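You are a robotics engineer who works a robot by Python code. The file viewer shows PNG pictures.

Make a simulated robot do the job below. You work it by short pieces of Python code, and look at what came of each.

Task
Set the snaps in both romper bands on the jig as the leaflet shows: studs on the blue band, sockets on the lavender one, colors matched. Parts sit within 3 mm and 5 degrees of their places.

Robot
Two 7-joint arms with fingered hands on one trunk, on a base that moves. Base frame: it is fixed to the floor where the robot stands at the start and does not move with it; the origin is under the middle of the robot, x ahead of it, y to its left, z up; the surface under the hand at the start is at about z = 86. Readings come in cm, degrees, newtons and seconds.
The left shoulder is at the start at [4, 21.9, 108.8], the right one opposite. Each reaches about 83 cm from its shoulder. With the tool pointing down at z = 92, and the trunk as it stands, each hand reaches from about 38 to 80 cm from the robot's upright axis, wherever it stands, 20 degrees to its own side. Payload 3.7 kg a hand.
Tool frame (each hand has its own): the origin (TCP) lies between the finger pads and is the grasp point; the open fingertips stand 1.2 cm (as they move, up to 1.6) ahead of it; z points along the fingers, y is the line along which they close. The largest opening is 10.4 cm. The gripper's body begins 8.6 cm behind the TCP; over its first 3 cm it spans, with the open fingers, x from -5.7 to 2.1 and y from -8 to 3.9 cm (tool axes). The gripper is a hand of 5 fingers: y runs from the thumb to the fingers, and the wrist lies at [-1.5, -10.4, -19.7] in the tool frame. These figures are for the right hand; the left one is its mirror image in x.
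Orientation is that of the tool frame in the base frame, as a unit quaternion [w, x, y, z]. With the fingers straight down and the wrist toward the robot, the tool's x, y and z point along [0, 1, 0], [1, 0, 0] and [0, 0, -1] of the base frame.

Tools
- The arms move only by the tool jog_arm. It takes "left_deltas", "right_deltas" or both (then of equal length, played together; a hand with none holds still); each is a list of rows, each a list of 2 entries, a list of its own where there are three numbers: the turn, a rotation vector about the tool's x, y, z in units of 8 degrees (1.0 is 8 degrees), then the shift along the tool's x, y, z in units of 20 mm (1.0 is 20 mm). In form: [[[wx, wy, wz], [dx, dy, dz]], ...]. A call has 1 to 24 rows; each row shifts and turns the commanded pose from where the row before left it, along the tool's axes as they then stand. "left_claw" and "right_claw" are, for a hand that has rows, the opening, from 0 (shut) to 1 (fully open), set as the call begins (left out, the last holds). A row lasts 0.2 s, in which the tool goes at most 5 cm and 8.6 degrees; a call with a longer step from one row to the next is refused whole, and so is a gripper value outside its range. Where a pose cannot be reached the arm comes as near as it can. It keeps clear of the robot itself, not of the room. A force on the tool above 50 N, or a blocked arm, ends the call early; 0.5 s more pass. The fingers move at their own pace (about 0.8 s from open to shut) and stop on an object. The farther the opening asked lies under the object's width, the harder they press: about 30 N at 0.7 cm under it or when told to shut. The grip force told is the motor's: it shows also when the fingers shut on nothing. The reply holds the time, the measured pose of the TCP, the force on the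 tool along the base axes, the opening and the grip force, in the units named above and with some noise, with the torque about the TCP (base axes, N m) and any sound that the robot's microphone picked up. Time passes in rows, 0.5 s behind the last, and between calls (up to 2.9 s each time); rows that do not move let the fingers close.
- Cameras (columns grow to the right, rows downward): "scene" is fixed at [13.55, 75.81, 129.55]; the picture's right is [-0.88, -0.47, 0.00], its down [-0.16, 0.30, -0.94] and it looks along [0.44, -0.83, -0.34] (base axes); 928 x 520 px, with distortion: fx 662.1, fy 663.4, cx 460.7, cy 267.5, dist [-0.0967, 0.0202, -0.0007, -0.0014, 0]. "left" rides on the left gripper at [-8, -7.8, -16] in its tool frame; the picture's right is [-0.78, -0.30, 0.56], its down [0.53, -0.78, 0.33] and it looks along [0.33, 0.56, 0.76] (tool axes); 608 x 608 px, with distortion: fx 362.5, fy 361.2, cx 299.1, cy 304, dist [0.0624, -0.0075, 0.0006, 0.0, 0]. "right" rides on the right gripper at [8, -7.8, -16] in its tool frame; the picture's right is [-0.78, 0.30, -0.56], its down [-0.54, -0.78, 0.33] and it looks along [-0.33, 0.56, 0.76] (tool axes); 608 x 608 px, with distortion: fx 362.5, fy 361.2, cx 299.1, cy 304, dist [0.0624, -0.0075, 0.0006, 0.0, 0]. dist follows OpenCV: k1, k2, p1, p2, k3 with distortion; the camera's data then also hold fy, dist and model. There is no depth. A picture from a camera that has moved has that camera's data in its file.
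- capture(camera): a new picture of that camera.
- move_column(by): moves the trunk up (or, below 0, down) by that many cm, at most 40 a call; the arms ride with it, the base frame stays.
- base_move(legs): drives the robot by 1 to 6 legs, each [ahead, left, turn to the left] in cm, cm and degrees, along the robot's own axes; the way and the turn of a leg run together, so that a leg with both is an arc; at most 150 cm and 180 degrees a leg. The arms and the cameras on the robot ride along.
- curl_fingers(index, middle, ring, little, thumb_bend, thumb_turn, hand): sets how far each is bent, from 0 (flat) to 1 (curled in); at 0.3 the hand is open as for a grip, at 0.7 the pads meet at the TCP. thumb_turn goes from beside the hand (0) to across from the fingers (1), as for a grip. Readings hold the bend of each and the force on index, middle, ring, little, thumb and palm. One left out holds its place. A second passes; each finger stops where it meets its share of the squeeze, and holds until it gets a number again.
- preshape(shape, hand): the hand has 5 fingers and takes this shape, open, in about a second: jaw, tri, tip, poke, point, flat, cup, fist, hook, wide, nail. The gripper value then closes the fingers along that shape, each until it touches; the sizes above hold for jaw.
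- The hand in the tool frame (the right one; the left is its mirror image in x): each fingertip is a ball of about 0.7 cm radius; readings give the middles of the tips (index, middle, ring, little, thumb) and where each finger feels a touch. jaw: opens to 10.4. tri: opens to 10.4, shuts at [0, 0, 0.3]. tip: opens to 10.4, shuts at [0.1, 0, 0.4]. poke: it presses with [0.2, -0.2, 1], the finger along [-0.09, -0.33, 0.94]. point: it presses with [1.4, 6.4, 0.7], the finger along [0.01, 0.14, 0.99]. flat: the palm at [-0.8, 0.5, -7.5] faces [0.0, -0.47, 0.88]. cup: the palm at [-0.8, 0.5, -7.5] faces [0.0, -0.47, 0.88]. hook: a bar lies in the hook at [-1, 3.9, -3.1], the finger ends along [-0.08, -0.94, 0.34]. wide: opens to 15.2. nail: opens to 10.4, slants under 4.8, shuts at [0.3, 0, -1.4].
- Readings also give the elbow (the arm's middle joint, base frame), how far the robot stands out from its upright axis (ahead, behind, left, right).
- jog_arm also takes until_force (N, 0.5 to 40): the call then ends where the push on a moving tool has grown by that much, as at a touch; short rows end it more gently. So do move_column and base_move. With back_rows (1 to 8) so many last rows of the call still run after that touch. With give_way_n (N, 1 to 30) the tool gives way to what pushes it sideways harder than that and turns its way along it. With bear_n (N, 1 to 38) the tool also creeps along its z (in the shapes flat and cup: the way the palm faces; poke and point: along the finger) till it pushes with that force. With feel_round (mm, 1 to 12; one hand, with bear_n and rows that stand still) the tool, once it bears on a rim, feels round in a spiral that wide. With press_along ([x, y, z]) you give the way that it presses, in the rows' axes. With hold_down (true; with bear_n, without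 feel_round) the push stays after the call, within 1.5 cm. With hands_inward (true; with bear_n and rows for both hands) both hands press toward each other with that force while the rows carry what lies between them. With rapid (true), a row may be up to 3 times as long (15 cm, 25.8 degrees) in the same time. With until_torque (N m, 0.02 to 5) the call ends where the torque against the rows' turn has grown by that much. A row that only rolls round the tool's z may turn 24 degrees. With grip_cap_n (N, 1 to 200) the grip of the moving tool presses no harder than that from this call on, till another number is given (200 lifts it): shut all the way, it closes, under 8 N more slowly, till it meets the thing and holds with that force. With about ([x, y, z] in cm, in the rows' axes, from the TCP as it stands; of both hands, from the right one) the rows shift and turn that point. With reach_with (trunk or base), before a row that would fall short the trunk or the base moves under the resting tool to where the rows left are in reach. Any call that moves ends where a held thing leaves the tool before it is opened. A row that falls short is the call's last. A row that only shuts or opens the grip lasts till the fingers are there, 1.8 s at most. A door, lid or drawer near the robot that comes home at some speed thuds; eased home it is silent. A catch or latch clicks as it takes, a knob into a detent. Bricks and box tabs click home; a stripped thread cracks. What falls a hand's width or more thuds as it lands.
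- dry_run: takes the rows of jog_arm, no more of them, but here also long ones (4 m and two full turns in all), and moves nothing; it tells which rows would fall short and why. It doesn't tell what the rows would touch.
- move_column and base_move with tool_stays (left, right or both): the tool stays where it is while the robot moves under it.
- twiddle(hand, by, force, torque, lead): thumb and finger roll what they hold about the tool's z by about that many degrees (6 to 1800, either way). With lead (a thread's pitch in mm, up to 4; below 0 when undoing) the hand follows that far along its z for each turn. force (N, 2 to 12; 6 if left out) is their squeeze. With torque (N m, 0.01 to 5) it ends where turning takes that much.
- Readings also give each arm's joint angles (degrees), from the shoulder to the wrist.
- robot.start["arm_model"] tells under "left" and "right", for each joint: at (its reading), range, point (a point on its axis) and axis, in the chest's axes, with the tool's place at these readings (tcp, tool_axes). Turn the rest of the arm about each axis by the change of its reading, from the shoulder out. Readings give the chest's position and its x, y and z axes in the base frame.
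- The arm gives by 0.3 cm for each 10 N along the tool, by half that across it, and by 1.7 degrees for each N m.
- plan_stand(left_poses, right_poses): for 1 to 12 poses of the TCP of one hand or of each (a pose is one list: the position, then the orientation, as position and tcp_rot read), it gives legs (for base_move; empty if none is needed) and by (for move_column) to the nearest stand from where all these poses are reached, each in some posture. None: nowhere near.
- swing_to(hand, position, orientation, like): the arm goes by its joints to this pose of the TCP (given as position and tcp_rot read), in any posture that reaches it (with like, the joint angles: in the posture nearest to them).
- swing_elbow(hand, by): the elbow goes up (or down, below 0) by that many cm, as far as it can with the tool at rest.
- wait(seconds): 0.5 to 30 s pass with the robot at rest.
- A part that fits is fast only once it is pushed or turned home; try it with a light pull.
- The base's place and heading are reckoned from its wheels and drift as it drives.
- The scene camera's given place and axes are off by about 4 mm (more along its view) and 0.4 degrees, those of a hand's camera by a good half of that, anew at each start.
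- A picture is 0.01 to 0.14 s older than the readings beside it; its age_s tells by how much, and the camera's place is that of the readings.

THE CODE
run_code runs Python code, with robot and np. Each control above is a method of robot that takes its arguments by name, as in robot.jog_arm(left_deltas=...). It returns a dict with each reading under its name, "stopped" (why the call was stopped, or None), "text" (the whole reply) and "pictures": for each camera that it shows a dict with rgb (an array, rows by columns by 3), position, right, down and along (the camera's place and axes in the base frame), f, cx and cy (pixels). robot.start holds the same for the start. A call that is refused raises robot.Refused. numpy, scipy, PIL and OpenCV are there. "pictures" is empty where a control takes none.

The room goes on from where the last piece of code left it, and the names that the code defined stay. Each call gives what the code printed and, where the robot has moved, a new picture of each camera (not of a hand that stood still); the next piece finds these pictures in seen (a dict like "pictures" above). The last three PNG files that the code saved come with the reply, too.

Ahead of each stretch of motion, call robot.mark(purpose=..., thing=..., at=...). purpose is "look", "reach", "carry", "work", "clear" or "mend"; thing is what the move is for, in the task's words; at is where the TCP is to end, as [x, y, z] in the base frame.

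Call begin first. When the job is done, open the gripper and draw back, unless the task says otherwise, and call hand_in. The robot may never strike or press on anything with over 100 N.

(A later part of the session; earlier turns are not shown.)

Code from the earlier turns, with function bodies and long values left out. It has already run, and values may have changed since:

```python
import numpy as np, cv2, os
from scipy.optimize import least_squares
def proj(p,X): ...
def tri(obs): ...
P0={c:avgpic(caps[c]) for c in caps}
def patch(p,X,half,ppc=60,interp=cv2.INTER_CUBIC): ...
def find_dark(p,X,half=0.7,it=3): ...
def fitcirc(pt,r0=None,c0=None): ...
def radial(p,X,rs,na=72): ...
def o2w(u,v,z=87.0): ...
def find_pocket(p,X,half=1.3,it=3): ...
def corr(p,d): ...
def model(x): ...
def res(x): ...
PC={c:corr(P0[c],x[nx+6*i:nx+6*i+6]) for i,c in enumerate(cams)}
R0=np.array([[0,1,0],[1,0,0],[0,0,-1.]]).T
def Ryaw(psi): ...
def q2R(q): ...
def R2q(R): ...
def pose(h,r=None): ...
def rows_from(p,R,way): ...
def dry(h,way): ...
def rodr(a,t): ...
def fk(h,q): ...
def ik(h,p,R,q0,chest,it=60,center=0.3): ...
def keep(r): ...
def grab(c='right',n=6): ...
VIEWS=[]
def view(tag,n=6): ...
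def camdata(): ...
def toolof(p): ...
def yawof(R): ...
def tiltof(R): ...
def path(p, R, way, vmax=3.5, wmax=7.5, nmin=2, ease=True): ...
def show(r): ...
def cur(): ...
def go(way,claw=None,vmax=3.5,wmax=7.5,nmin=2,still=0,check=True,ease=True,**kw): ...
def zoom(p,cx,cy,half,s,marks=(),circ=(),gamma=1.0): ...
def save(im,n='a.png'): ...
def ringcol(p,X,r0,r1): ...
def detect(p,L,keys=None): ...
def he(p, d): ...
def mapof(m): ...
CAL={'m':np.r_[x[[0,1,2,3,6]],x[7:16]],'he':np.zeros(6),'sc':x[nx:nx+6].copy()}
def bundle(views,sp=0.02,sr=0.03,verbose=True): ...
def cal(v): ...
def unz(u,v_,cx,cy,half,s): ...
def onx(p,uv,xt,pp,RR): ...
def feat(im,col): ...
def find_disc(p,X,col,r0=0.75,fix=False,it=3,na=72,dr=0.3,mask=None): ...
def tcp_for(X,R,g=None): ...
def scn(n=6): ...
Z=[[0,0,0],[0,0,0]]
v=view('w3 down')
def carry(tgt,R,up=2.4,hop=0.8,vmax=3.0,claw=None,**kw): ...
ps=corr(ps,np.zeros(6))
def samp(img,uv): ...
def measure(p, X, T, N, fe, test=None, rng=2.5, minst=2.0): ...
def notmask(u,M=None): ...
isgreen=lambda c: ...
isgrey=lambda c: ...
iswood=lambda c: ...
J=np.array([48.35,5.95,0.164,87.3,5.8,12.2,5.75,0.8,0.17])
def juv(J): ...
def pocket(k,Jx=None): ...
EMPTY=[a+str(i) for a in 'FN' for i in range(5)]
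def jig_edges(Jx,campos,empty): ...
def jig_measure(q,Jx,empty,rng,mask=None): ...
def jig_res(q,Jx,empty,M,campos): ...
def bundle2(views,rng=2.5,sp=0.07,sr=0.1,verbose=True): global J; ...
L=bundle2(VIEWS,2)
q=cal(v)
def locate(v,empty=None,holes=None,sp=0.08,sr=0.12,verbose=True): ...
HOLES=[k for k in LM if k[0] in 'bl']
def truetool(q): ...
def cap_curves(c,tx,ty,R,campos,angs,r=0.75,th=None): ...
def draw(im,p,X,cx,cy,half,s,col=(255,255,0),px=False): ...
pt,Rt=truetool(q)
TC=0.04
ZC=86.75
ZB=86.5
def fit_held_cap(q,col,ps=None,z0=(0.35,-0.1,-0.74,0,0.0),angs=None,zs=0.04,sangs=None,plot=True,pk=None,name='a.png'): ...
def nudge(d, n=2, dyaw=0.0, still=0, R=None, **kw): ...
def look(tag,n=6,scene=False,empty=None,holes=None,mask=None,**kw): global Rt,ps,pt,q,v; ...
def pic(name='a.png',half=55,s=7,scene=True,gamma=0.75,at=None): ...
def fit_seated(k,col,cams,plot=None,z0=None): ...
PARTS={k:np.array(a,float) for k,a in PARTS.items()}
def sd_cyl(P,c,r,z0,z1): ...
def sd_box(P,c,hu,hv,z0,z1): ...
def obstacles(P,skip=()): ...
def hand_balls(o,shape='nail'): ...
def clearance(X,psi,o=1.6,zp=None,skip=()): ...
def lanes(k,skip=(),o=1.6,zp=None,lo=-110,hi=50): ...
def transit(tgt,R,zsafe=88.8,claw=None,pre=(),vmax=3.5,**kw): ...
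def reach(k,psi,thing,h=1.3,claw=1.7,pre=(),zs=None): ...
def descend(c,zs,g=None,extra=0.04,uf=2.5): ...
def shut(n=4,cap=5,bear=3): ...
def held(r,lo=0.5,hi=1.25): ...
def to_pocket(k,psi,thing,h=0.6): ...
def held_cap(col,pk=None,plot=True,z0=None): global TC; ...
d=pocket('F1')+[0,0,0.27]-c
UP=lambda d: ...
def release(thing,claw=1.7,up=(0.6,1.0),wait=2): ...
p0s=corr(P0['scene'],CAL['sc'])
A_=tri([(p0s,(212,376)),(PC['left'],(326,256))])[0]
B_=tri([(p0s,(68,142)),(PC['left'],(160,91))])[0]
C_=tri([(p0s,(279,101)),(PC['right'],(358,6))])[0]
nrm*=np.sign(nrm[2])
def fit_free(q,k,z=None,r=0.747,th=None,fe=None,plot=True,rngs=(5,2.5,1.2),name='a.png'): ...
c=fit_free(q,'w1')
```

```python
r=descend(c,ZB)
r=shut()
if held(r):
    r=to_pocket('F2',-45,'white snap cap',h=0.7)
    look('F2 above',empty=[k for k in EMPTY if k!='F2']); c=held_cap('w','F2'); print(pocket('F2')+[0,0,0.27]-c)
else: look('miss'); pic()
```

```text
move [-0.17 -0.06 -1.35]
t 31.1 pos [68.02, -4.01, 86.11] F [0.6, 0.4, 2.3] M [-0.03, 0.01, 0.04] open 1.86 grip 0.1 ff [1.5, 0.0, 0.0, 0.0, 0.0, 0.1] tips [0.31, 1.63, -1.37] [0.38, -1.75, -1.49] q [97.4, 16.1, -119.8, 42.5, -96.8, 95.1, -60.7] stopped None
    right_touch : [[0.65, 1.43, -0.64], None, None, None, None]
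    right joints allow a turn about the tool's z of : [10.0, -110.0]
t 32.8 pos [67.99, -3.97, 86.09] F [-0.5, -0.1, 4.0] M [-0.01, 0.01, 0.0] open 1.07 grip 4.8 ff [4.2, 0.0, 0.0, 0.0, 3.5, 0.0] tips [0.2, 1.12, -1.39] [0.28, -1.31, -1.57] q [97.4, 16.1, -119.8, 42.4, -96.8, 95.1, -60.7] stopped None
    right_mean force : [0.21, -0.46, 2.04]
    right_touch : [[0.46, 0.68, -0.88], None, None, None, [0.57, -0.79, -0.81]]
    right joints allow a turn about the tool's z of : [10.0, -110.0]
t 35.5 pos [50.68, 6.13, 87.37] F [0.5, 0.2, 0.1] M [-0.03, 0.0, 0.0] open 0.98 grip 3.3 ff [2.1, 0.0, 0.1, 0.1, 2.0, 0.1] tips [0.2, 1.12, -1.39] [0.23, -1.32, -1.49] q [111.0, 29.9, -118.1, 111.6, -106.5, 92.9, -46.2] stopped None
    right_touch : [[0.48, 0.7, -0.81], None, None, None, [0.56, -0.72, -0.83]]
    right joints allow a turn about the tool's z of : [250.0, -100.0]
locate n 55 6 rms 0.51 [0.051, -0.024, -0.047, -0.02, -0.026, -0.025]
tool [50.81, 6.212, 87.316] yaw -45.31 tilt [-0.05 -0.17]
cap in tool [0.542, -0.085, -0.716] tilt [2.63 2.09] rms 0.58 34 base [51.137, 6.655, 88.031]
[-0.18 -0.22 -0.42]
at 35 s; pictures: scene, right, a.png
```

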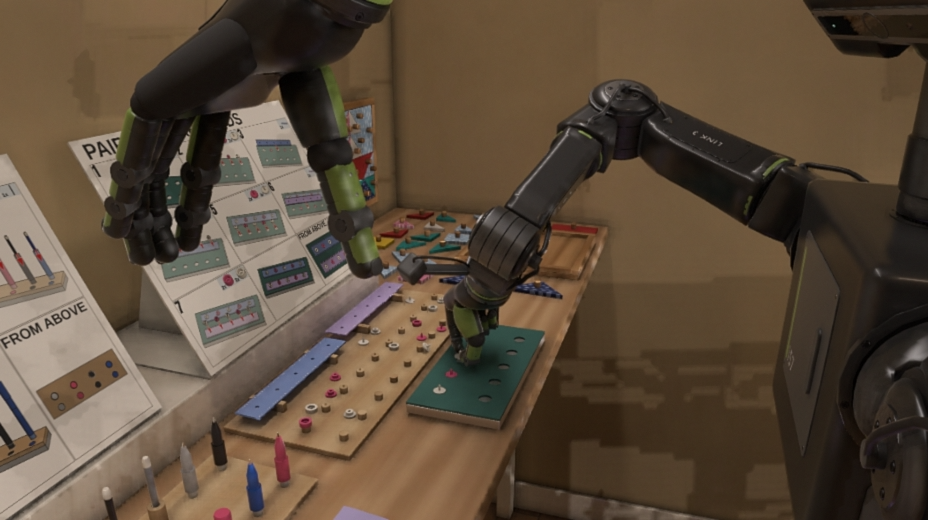

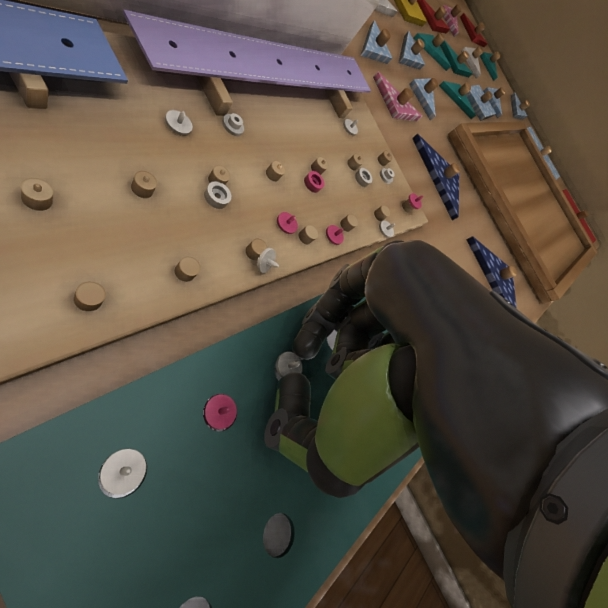

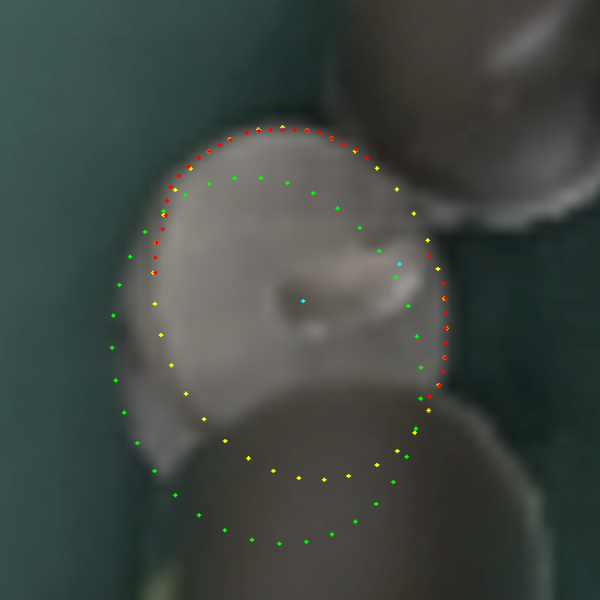

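```python
d=pocket('F2')+[0,0,0.30]-c
r=nudge(d,until_force=2)
look('F2 low',empty=[k for k in EMPTY if k!='F2']); c=held_cap('w','F2',z0=(0.52,-0.1,-0.72,0,0)); print(pocket('F2')+[0,0,0.27]-c)
```

```text
t 36.2 pos [50.63, 5.78, 86.9] F [0.0, 1.2, 0.8] M [-0.01, -0.02, -0.02] open 0.99 grip 2.9 ff [1.9, 0.0, 0.0, 0.0, 2.6, 0.0] tips [0.2, 1.12, -1.39] [0.23, -1.32, -1.49] q [110.7, 30.4, -118.4, 112.1, -107.0, 92.7, -45.8] stopped None
    right_touch : [[0.5, 0.54, -0.78], None, None, None, [0.55, -0.84, -0.83]]
    right joints allow a turn about the tool's z of : [250.0, -90.0]
locate n 54 6 rms 0.49 [0.019, -0.066, -0.048, -0.03, 0.092, -0.076]
tool [50.662, 5.931, 86.95] yaw -45.38 tilt [-0.1  -0.09]
cap in tool [0.54, -0.092, -0.725] tilt [2.06 2.6 ] rms 0.57 33 base [50.983, 6.377, 87.674]
[-0.03  0.06 -0.06]
at 36 s; pictures: scene, right, a.png
```

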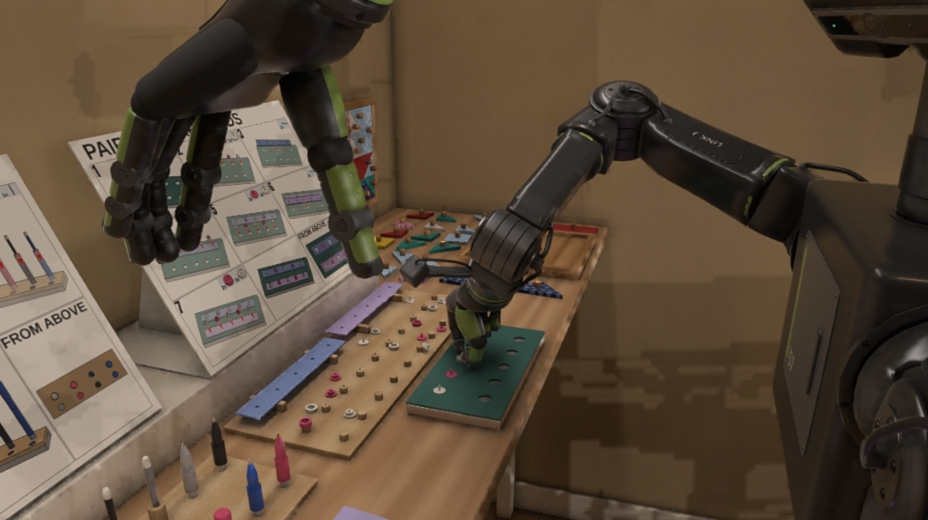

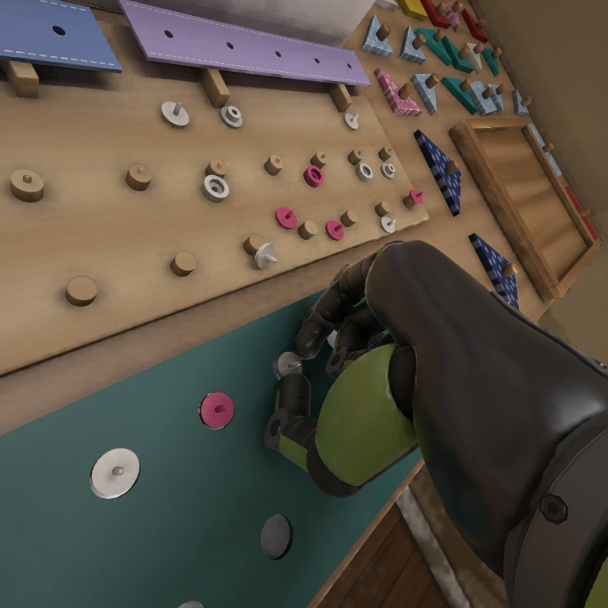

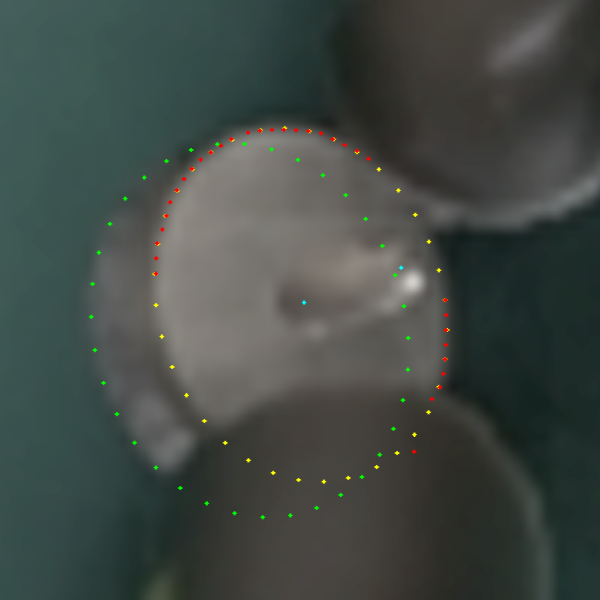

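```python
r=nudge([-0.04,0.07,-0.07],n=1,until_force=2)
r=release('white snap cap'); EMPTY.remove('F2'); del PARTS['w1']
look('F2 done',scene=True); fit_seated('F2','w',[q,ps]); pic('b.png',at=pocket('F2'),half=35,s=9)
r=reach('p3',-45,'pink snap cap',h=1.2)
look('p3 above',scene=True); c=fit_free(q,'p3')
def fit_multi(k,cams,z,r=0.747,th=None,col=None):
    col=col or ('p' if 'p' in k[:2] else 'w'); th=(0.04 if col=='w' else 0.12) if th is None else th; fe='B' if col=='w' else 'pink'
    c=np.r_[PARTS[k][:2],z]; A=np.arange(0,360,8)
    wood=lambda b:(b[:,0]>1.18*b[:,2])&(b[:,0]<1.55*b[:,1])&(b[:,0]>b[:,1])
    test=(lambda a,b:wood(b)&(a[:,2]/a[:,0]>b[:,2]/b[:,0]+0.07)) if col=='w' else (lambda a,b:(a[:,0]>1.4*a[:,1])&wood(b))
    for rng in (3,1.5,1.2):
        Ms=[measure(p,*cap_curves(c,0,0,R0,p['position'],A,r,th)[:3],fe,test,rng) for p in cams]
        f=lambda c: np.concatenate([((proj(p,cap_curves(c,0,0,R0,p['position'],A,r,th)[0])-m)*n).sum(1)[ok]/0.3 for p,(m,n,ok) in zip(cams,Ms)])
        s=least_squares(f,c,loss='soft_l1'); c=s.x
    print(k,np.round(c,3).tolist(),[int(m[2].sum()) for m in Ms],'rms %.2f'%np.sqrt(np.mean(s.fun**2))); return c
byt=lambda t:[cal(a) for a in VIEWS if a['tag']==t][-1]
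cams_=[q,byt('mid'),byt('F2 low'),byt('F1 low'),p0s]
fit_multi('p3',cams_,87.5); fit_multi('p1',cams_[1:],86.7); fit_multi('p0',cams_[2:]+[byt('over')],86.7)
```

```text
t 37.2 pos [50.64, 5.79, 86.88] F [-0.3, 0.6, 0.6] M [-0.03, 0.0, -0.01] open 1.03 grip 3.0 ff [2.2, 0.0, 0.0, 0.0, 2.6, 0.0] tips [0.2, 1.12, -1.39] [0.23, -1.32, -1.49] q [110.6, 30.4, -118.4, 112.1, -107.0, 92.7, -45.9] stopped stopped in row 1 (right hand): the force on the tool changed by as much as was asked; the commanded pose now lies on the row's line, as far along as the tool got
    right_touch : [[0.41, 0.7, -0.86], None, None, None, [0.65, -0.8, -0.92]]
    right joints allow a turn about the tool's z of : [250.0, -90.0]
    stopped in row 1 (right hand) : the force on the tool changed by as much as was asked; the commanded pose now lies on the row's line, as far along as the tool got
t 39.5 pos [50.42, 6.09, 88.52] F [0.0, -0.3, 0.3] M [0.02, -0.01, -0.01] open 1.78 grip 0.0 ff [0.1, 0.1, 0.0, 0.0, 0.0, 0.0] tips [0.26, 1.64, -1.43] [0.2, -1.6, -1.53] q [112.2, 30.6, -117.3, 112.2, -105.4, 93.8, -46.9] stopped None
    right joints allow a turn about the tool's z of : [250.0, -100.0]
locate n 63 6 rms 0.48 [-0.003, -0.083, 0.038, 0.026, 0.039, 0.022]
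tool [50.603, 6.016, 88.439] yaw -45.38 tilt [-0.12 -0.16]
F2 off [0.058, -0.039, 0.012] tilt [-0.43 -0.28] n [np.int64(41), np.int64(34)] rms 0.42
t 41.7 pos [60.71, -12.8, 88.2] F [-0.4, -0.7, 0.1] M [0.03, -0.01, 0.0] open 1.8 grip 0.1 ff [0.0, 0.0, 0.0, 0.0, 0.1, 0.0] tips [0.26, 1.64, -1.43] [0.2, -1.6, -1.53] q [114.1, 53.2, -124.5, 96.8, -115.4, 77.7, -79.1] stopped None
    right joints allow a turn about the tool's z of : [100.0, -60.0]
locate n 5 2 rms 0.32 [-0.055, -0.028, -0.008, -0.026, 0.03, -0.066]
tool [60.709, -12.739, 88.246] yaw -44.99 tilt [0.31 0.13]
p3 [60.996, -12.423, 87.49] moved [ 0.06 -0.1 ] n 60 rms 1.69 in tool [ 0.42 -0.02  0.76]
p3 [60.998, -12.407, 87.521] [45, 45, 40, 42, 43] rms 1.27
p1 [58.798, -1.825, 86.732] [45, 43, 42, 40] rms 1.46
p0 [59.876, 2.098, 86.735] [45, 43, 45, 45] rms 1.28
at 42 s; pictures: scene, right, b.png, a.png
```

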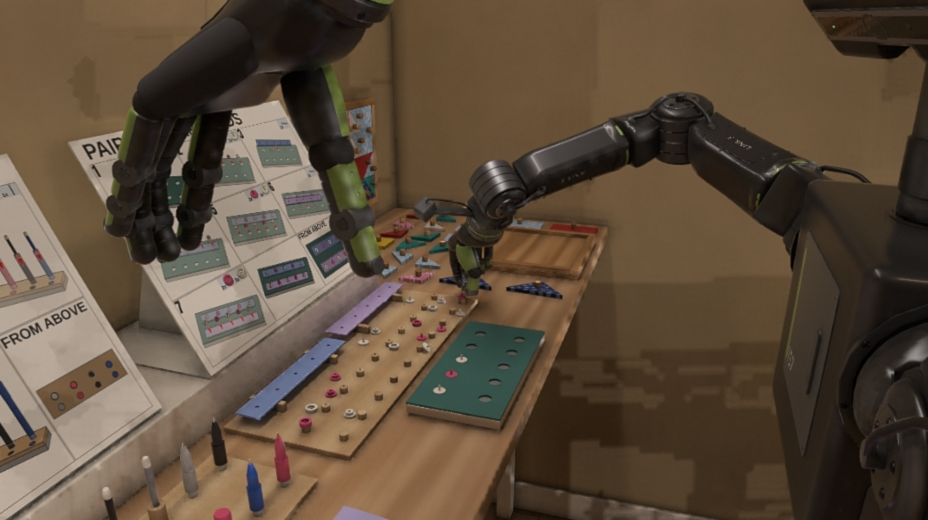

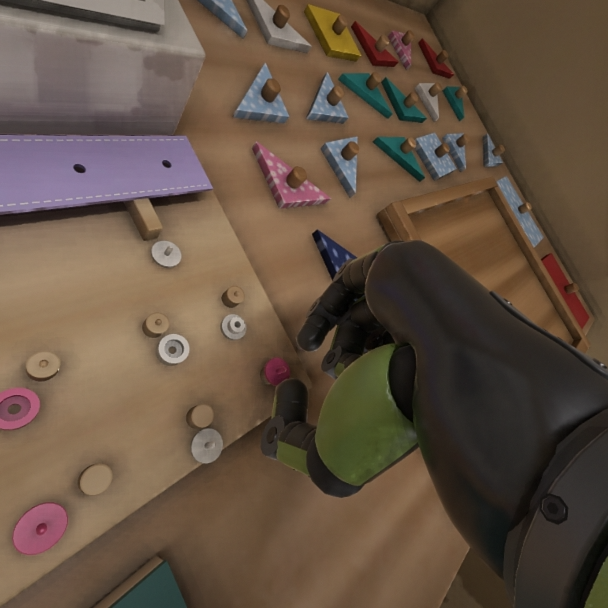

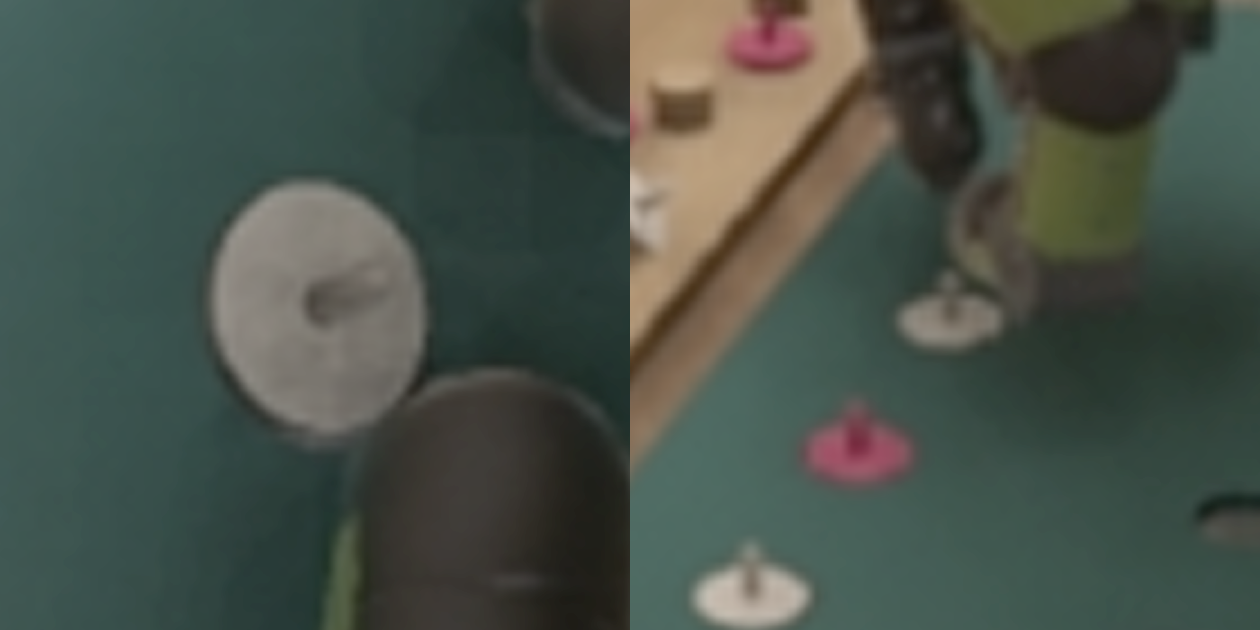

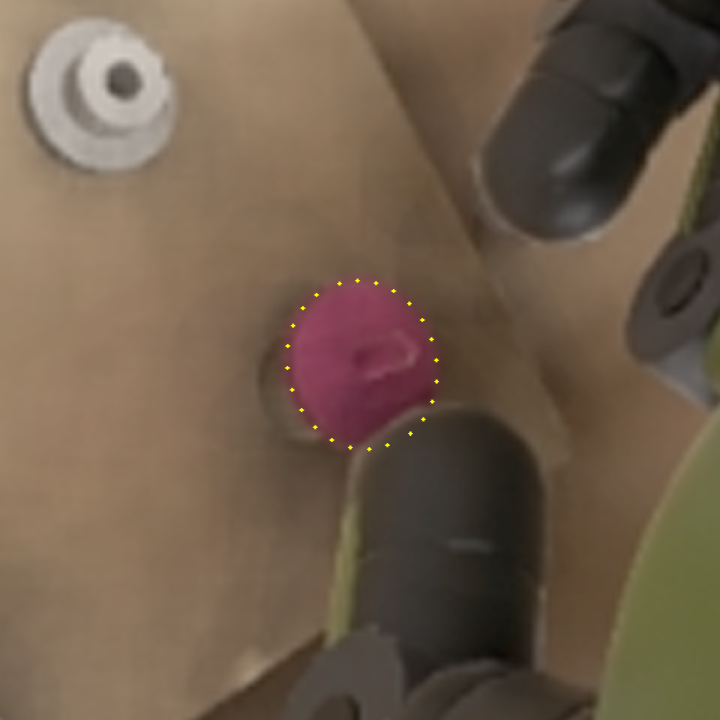

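```python
GEO={'w':(0.747,0.04,86.73),'p':(0.755,0.12,86.72),'sw':(0.70,0.15,86.6),'sp':(0.71,0.18,86.6),'kw':(0.75,0.45,86.75),'kp':(0.755,0.45,86.75)}
kind=lambda k:k.rstrip('0123456789')
woodish=lambda b:(b[:,0]>1.18*b[:,2])&(b[:,0]<1.55*b[:,1])&(b[:,0]>b[:,1])
def ptest(k): return ('pink',lambda a,b:(a[:,0]>1.4*a[:,1])&woodish(b)) if 'p' in kind(k) else ('BR',lambda a,b:woodish(b)&(a[:,2]/a[:,0]>b[:,2]/b[:,0]+0.12))
def part_curve(g,campos,A=np.arange(0,360,10)): return cap_curves(g[:3],0,0,R0,campos,A,g[3],g[4])[:3]
def part_meas(p,k,g,rng):
    fe,t=ptest(k); m,n,ok=measure(p,*part_curve(g,p['position']),fe,t,rng,1.5)
    if p['rgb'].shape[1]==608: ok&=notmask(m)
    return m,n,ok
PG={}
cams_=[cal(a) for a in VIEWS if a['tag'] in ('over','mid','w3 above','F0 low','p2 above','F1 above','F1 low','F2 low','F2 done','w1 above','p3 above')]
for k in PARTS:
    if k=='w5': continue
    r_,th,z_=GEO[kind(k)]; g=np.r_[PARTS[k],z_+(0.8 if k in('p3','kp1') else 0),r_,th]
    for rng in (3,1.5,1.2):
        Ms=[part_meas(p,k,g,rng) for p in cams_]
        f=lambda g: np.concatenate([((proj(p,part_curve(g,p['position'])[0])-m)*n).sum(1)[ok]/0.3 for p,(m,n,ok) in zip(cams_,Ms)])
        s=least_squares(f,g,loss='cauchy'); g=s.x
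    PG[k]=g; PARTS[k]=g[:2].copy(); print(k,np.round(g,3).tolist(),sum(int(m[2].sum()) for m in Ms),'rms %.2f'%np.sqrt(np.median(s.fun**2)))
def locate(v,empty=None,holes=None,sp=0.08,sr=0.12,verbose=True,skip=()):
    empty=list(EMPTY) if empty is None else empty; v['empty']=empty; base=he(v,CAL['he']); d=np.zeros(6)
    pk=[k for k in PARTS if k in PG and k not in skip]
    for rng in (4.5,2):
        q=corr(base,d); M=jig_measure(q,J,empty,rng,v.get('mask')); v['obs']=detect(q,L,HOLES if holes is None else holes); ks=list(v['obs']); cp=q['position']
        PM=[(part_curve(PG[k],cp)[0],)+part_meas(q,k,PG[k],rng) for k in pk]; PM=[a for a in PM if a[3].sum()>12]
        if PM: PX=np.vstack([a[0][a[3]] for a in PM]); Pm=np.vstack([a[1][a[3]] for a in PM]); Pn=np.vstack([a[2][a[3]] for a in PM])
        def f(d):
            q=corr(base,d); o=[jig_res(q,J,empty,M,cp)/0.3,d/np.r_[[sp]*3,[sr]*3]]
            if ks: o.append(((proj(q,[L[k] for k in ks])-np.array([v['obs'][k] for k in ks]))/0.2).ravel())
            if PM: o.append(((proj(q,PX)-Pm)*Pn).sum(1)/0.8)
            return np.concatenate(o)
        s=least_squares(f,d,loss='soft_l1',f_scale=1.5); d=s.x
    v['d']=d
    if verbose: print('locate n',sum(m[2].sum() for m in M),len(ks),len(PM),'rms %.2f'%np.sqrt(np.mean(s.fun**2)),np.round(d,3).tolist())
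    return corr(base,d)
q=locate(v); pt,Rt=truetool(q); print(pt); c=fit_free(q,'p3',z=87.58,plot=False)
```

```text
w0 [66.475, 7.303, 86.644, 0.735, 0.27] 221 rms 0.37
w2 [68.731, -8.849, 86.659, 0.731, 0.243] 222 rms 0.63
w4 [58.924, -7.982, 86.679, 0.739, 0.213] 232 rms 0.63
p0 [59.874, 2.106, 86.74, 0.733, 0.058] 248 rms 0.26
p1 [58.79, -1.803, 86.741, 0.725, 0.064] 304 rms 0.34
p3 [61.013, -12.446, 87.513, 0.719, 0.109] 256 rms 0.66
sw0 [56.843, 23.422, 86.62, 0.719, 0.202] 171 rms 0.45
sw1 [67.033, 3.473, 86.615, 0.706, 0.287] 211 rms 0.52
sw2 [64.098, -11.235, 86.626, 0.691, 0.281] 216 rms 0.60
sp0 [61.707, 20.773, 86.69, 0.707, 0.05] 172 rms 0.41
sp1 [63.764, 17.244, 86.693, 0.706, 0.073] 226 rms 0.37
kw0 [61.471, 24.771, 86.836, 0.716, 0.359] 146 rms 0.41
kw1 [61.796, 6.495, 86.717, 0.723, 0.57] 162 rms 0.46
kw2 [63.704, -7.7, 86.732, 0.708, 0.55] 148 rms 0.32
kp0 [63.034, -1.737, 86.789, 0.686, 0.536] 216 rms 0.46
kp1 [59.286, 28.309, 87.541, 0.709, 0.562] 171 rms 0.52
locate n 4 2 7 rms 0.65 [-0.074, -0.02, -0.037, -0.111, -0.026, -0.007]
[ 60.72 -12.76  88.23]
p3 [61.003, -12.412, 87.52] moved [-0.01  0.03] n 60 rms 1.70 in tool [ 0.44 -0.04  0.72]
at 42 s; pictures: none, as the robot has not moved
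```

```python
r=descend(c,ZB+0.8,extra=0.05,uf=3)
look('p3 down',skip=['p3']); c=fit_free(q,'p3',z=87.58)
```

```text
move [ 0.11  0.05 -1.44]
t 42.7 pos [60.8, -12.63, 86.74] F [0.6, 1.0, 0.2] M [0.04, 0.0, 0.01] open 1.8 grip 0.1 ff [0.0, 0.1, 0.1, 0.1, 0.1, 0.1] tips [0.26, 1.64, -1.43] [0.2, -1.6, -1.53] q [112.1, 52.6, -124.8, 96.3, -116.6, 76.4, -77.7] stopped None
    right joints allow a turn about the tool's z of : [100.0, -60.0]
code26:23: RuntimeWarning: invalid value encountered in cast
  M=HM if M is None else M; i=np.clip(np.round(u).astype(int),0,607); return M[i[:,1],i[:,0]]==0
locate n 1 2 6 rms 0.64 [-0.08, -0.026, -0.048, -0.094, -0.096, 0.009]
tool [60.898, -12.622, 86.636] yaw -44.94 tilt [ 0.47 -0.03]
p3 [61.012, -12.391, 87.52] moved [-0.    0.06] n 54 rms 1.71 in tool [ 0.25 -0.08 -0.88]
at 43 s; pictures: scene, right, a.png
```

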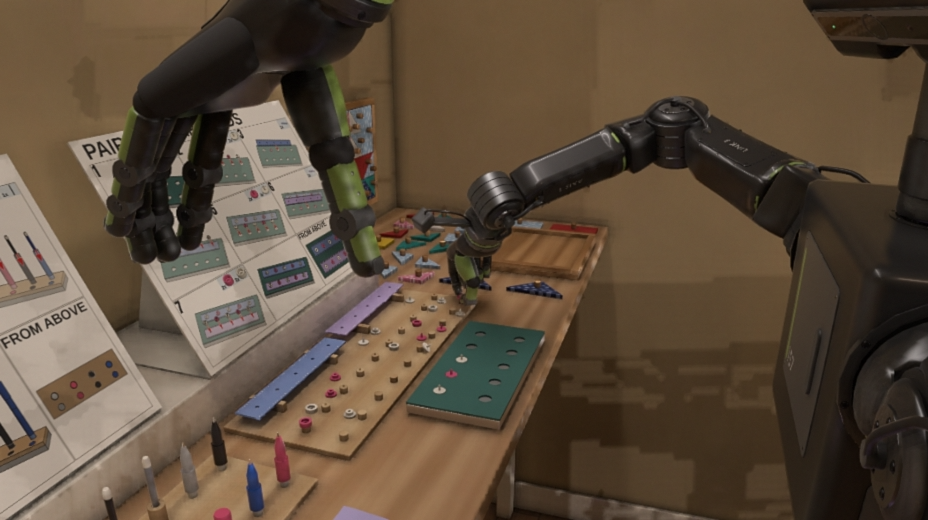

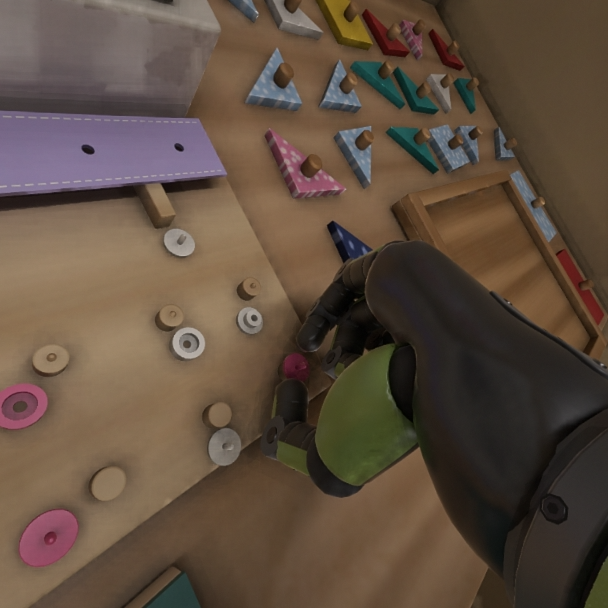

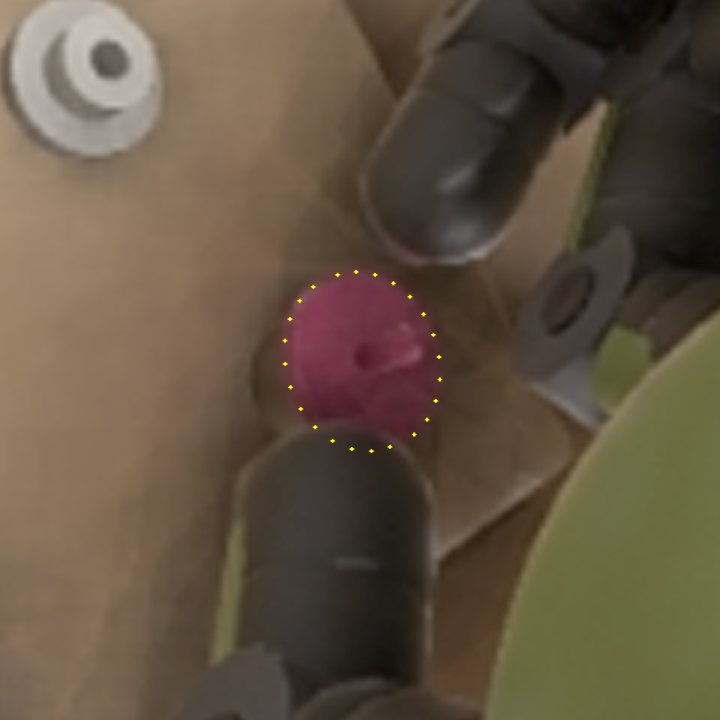

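```python
r=nudge(np.array([0,0,0.17])-0.06*Rt[:,0],n=1)
look('p3 down2',skip=['p3']); c=fit_free(q,'p3',z=87.58,plot=False)
zt=(Rt.T@(c-pt))[2]
if -0.83<zt<-0.62:
    r=keep(robot.jog_arm(right_deltas=[Z]*4,right_claw=0,grip_cap_n=5)); show(r)
    look('p3 shut',skip=['p3']); c=held_cap('p')
```

```text
t 43.2 pos [60.9, -12.65, 86.92] F [-0.1, -0.3, 0.2] M [-0.01, -0.02, 0.01] open 1.8 grip 0.1 ff [0.1, 0.0, 0.1, 0.0, 0.0, 0.1] tips [0.26, 1.64, -1.43] [0.2, -1.6, -1.53] q [112.2, 52.7, -124.7, 96.2, -116.4, 76.5, -78.0] stopped None
    right joints allow a turn about the tool's z of : [100.0, -60.0]
locate n 0 2 6 rms 0.61 [-0.129, -0.057, -0.059, -0.081, -0.205, -0.044]
tool [60.928, -12.643, 86.808] yaw -44.89 tilt [0.47 0.01]
p3 [61.012, -12.387, 87.52] moved [-0.    0.06] n 50 rms 1.33 in tool [ 0.24 -0.12 -0.71]
t 44.9 pos [60.89, -12.64, 86.97] F [0.1, 1.2, -0.2] M [-0.01, 0.03, -0.02] open 1.01 grip 4.7 ff [4.3, 0.0, 0.0, 0.0, 4.4, 0.0] tips [0.27, 1.09, -1.4] [0.22, -1.36, -1.56] q [112.3, 52.7, -124.7, 96.3, -116.4, 76.5, -78.0] stopped None
    right_mean force : [0.01, 0.04, 0.79]
    right_touch : [[0.15, 0.58, -0.8], None, None, None, [0.19, -0.68, -0.82]]
    right joints allow a turn about the tool's z of : [100.0, -60.0]
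locate n 1 2 6 rms 0.66 [-0.125, -0.067, -0.036, -0.044, -0.166, -0.055]
tool [60.912, -12.632, 86.864] yaw -44.91 tilt [0.45 0.05]
cap in tool [0.331, -0.131, -0.678] tilt [-2.8   1.37] rms 0.48 33 base [61.047, -12.306, 87.544]
at 45 s; pictures: scene, right, a.png
```

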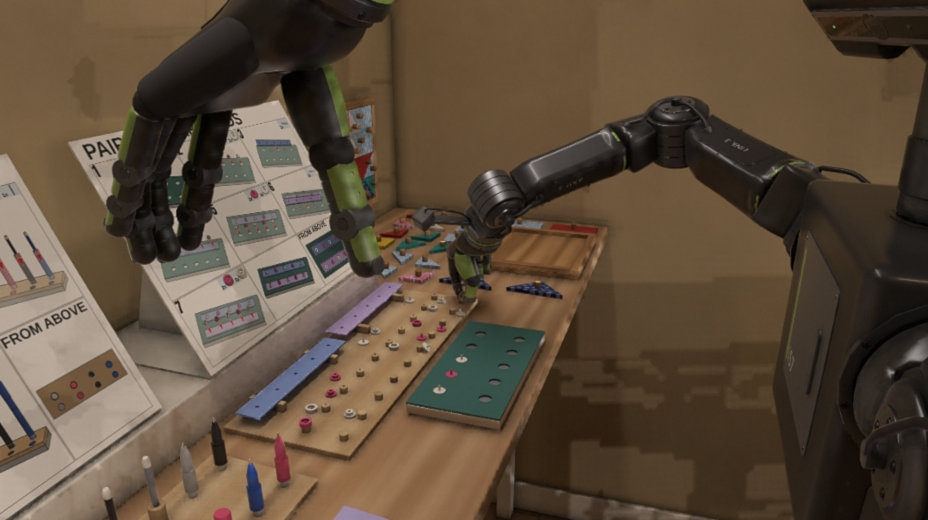

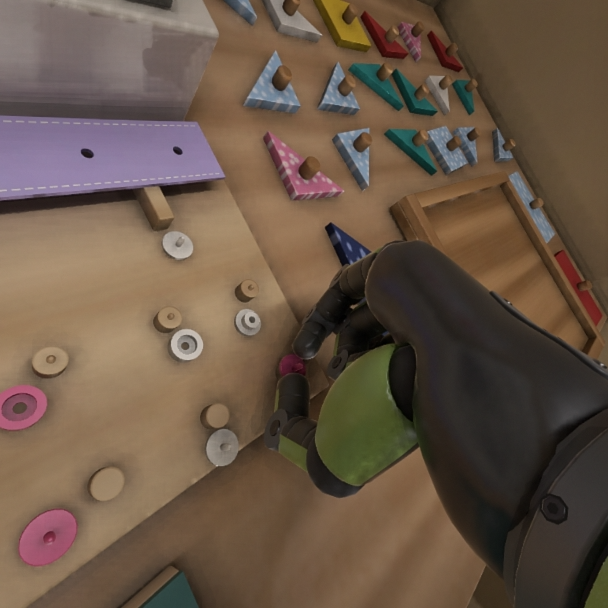

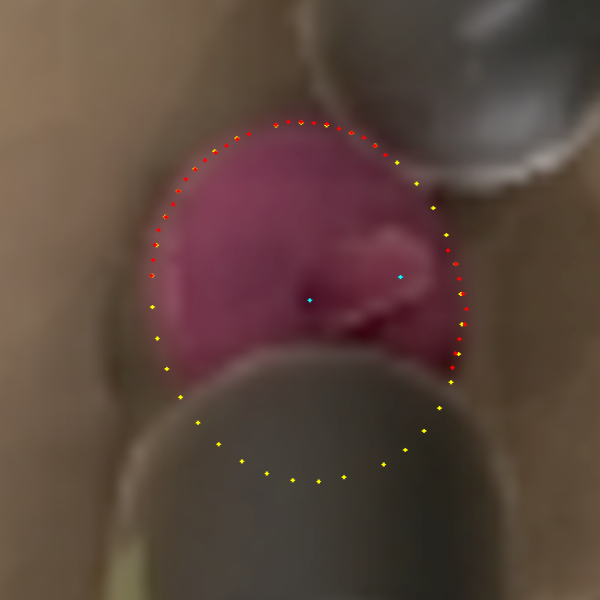

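```python
del PARTS['p3']
def over_pocket(k,col,psi,thing):
    r=to_pocket(k,psi,thing,h=0.7); emp=[a for a in EMPTY if a!=k]
    look(k+' above',empty=emp); c=held_cap(col,k,plot=False); d=pocket(k)+[0,0,0.32]-c; print('d',d)
    if not held(r) or np.hypot(*d[:2])>0.6: pic(); raise RuntimeError('check the hold')
    r=nudge(d,until_force=3)
    look(k+' low',empty=emp); c=held_cap(col,k); d=pocket(k)+[0,0,0.27]-c; print('d',d); return d
d=over_pocket('F3','p',-45,'pink snap cap')
```

```text
t 47.3 pos [51.28, 1.9, 87.5] F [0.8, 0.1, 0.6] M [0.01, -0.02, -0.02] open 1.01 grip 5.0 ff [4.1, 0.0, 0.1, 0.1, 3.9, 0.1] tips [0.27, 1.09, -1.4] [0.22, -1.36, -1.56] q [112.3, 37.7, -120.1, 114.6, -109.8, 91.1, -50.5] stopped None
    right_touch : [[0.1, 0.61, -0.81], None, None, None, [0.19, -0.84, -0.77]]
    right joints allow a turn about the tool's z of : [260.0, -90.0]
locate n 52 5 10 rms 0.49 [0.056, 0.054, 0.044, 0.065, -0.061, 0.017]
tool [51.312, 1.94, 87.424] yaw -44.95 tilt [-0.14  0.16]
cap in tool [0.323, -0.111, -0.68] tilt [0.84 0.33] rms 0.62 35 base [51.464, 2.244, 88.104]
d [ 0.16  0.04 -0.48]
t 48.0 pos [51.28, 1.97, 87.19] F [0.3, -1.7, -0.7] M [0.01, 0.01, -0.01] open 1.01 grip 4.7 ff [4.0, 0.0, 0.0, 0.0, 3.9, 0.1] tips [0.27, 1.09, -1.4] [0.22, -1.36, -1.56] q [111.8, 37.7, -120.3, 114.4, -110.2, 90.8, -50.4] stopped None
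    right_touch : [[0.25, 0.66, -0.85], None, None, None, [0.18, -0.82, -0.82]]
    right joints allow a turn about the tool's z of : [260.0, -90.0]
locate n 56 5 10 rms 0.48 [0.05, 0.052, -0.019, 0.073, 0.006, 0.062]
tool [51.403, 1.907, 87.068] yaw -44.95 tilt [-0.19  0.23]
cap in tool [0.319, -0.103, -0.68] tilt [2.69 0.16] rms 0.52 35 base [51.557, 2.202, 87.749]
d [ 0.07  0.09 -0.18]
at 48 s; pictures: scene, right, a.png
```

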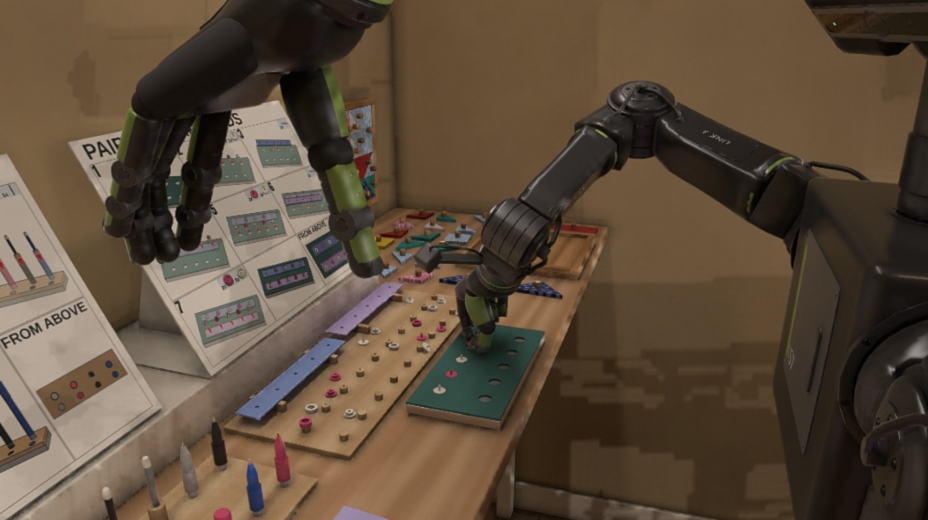

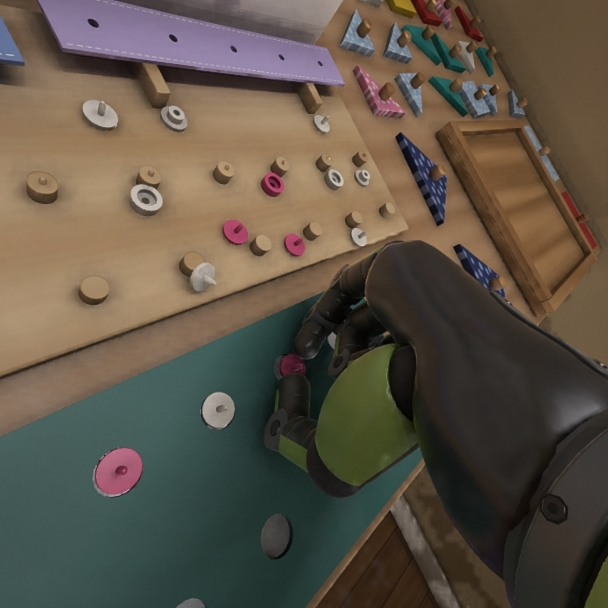

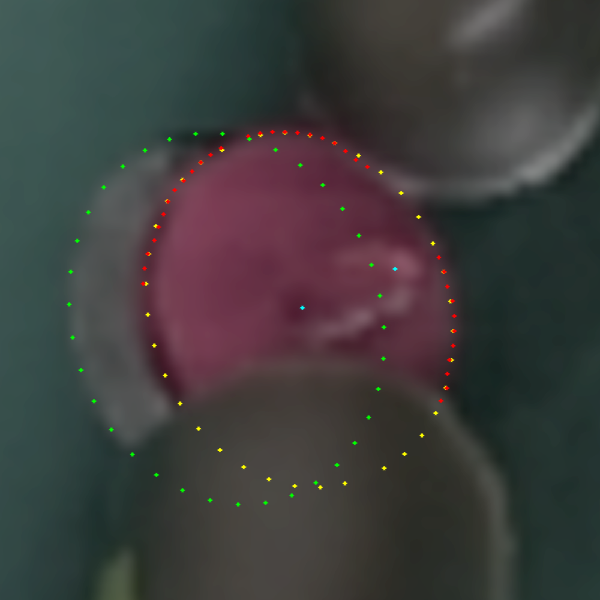

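```python
def set_cap(k,col,d,thing,tol=0.09):
    emp=[a for a in EMPTY if a!=k]
    for it in range(3):
        r=nudge(d,n=1,until_force=3)
        look(k+' set',empty=emp); c=held_cap(col,k,plot=False); d=pocket(k)+[0,0,0.27]-c; print('d',d)
        if np.hypot(*d[:2])<tol and d[2]>-0.15: break
        d[2]=min(d[2],0)
    else: raise RuntimeError('not centred')
    release(thing); EMPTY.remove(k)
    look(k+' done',scene=True); z=fit_seated(k,col,[q,ps]); pic('b.png',at=pocket(k),half=35,s=9)
    off=z[:3]-pocket(k)
    if abs(off[2])>0.08 or np.hypot(*z[3:])>np.radians(6): raise RuntimeError('not seated')
set_cap('F3','p',d,'pink snap cap')
r=reach('w4',-75,'white snap cap')
look('w4 above'); c=fit_free(q,'w4')
```

```text
t 48.6 pos [51.59, 1.99, 87.04] F [-0.9, -0.1, 0.9] M [-0.01, -0.02, 0.03] open 1.01 grip 5.1 ff [5.2, 0.1, 0.0, 0.0, 4.3, 0.1] tips [0.27, 1.09, -1.4] [0.22, -1.36, -1.56] q [111.6, 37.4, -120.3, 114.0, -110.3, 90.6, -50.4] stopped None
    right_touch : [[0.28, 0.89, -0.79], None, None, None, [0.19, -0.8, -0.8]]
    right joints allow a turn about the tool's z of : [260.0, -90.0]
locate n 45 5 10 rms 0.48 [0.058, 0.024, -0.004, 0.016, 0.009, -0.012]
tool [51.533, 2.005, 86.954] yaw -44.95 tilt [-0.14  0.22]
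cap in tool [0.327, -0.105, -0.68] tilt [ 2.15 -0.85] rms 0.30 36 base [51.692, 2.309, 87.635]
d [-0.06 -0.02 -0.06]
t 50.3 pos [51.43, 2.02, 88.45] F [0.3, 0.8, -0.7] M [-0.01, 0.02, 0.0] open 1.66 grip 0.1 ff [0.0, 0.0, 0.0, 0.0, 0.1, 0.0] tips [0.38, 1.62, -1.34] [0.16, -1.71, -1.49] q [113.1, 37.8, -119.3, 114.1, -108.7, 91.6, -51.7] stopped None
    right joints allow a turn about the tool's z of : [260.0, -90.0]
locate n 64 5 10 rms 0.50 [0.007, -0.016, 0.015, -0.003, 0.116, 0.023]
tool [51.531, 2.036, 88.41] yaw -44.92 tilt [-0.16  0.29]
F3 off [0.052, -0.022, 0.001] tilt [-1.03 -2.67] n [np.int64(36), np.int64(32)] rms 0.69
t 51.9 pos [58.53, -8.25, 87.47] F [0.9, 0.0, 0.7] M [0.0, 0.0, 0.03] open 1.66 grip 0.0 ff [0.1, 0.0, 0.1, 0.1, 0.0, 0.0] tips [0.38, 1.62, -1.34] [0.31, -1.64, -1.53] q [108.8, 40.0, -120.9, 89.9, -103.9, 95.9, -49.7] stopped None
    right joints allow a turn about the tool's z of : [240.0, -100.0]
locate n 26 1 7 rms 0.59 [0.114, 0.009, -0.128, 0.033, 0.054, 0.013]
tool [58.578, -8.198, 87.514] yaw -74.75 tilt [-0.16 -0.28]
w4 [58.923, -8.01, 86.73] moved [-0.   -0.03] n 53 rms 1.74 in tool [ 0.39 -0.09  0.78]
at 52 s; pictures: scene, right, b.png, a.png
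```

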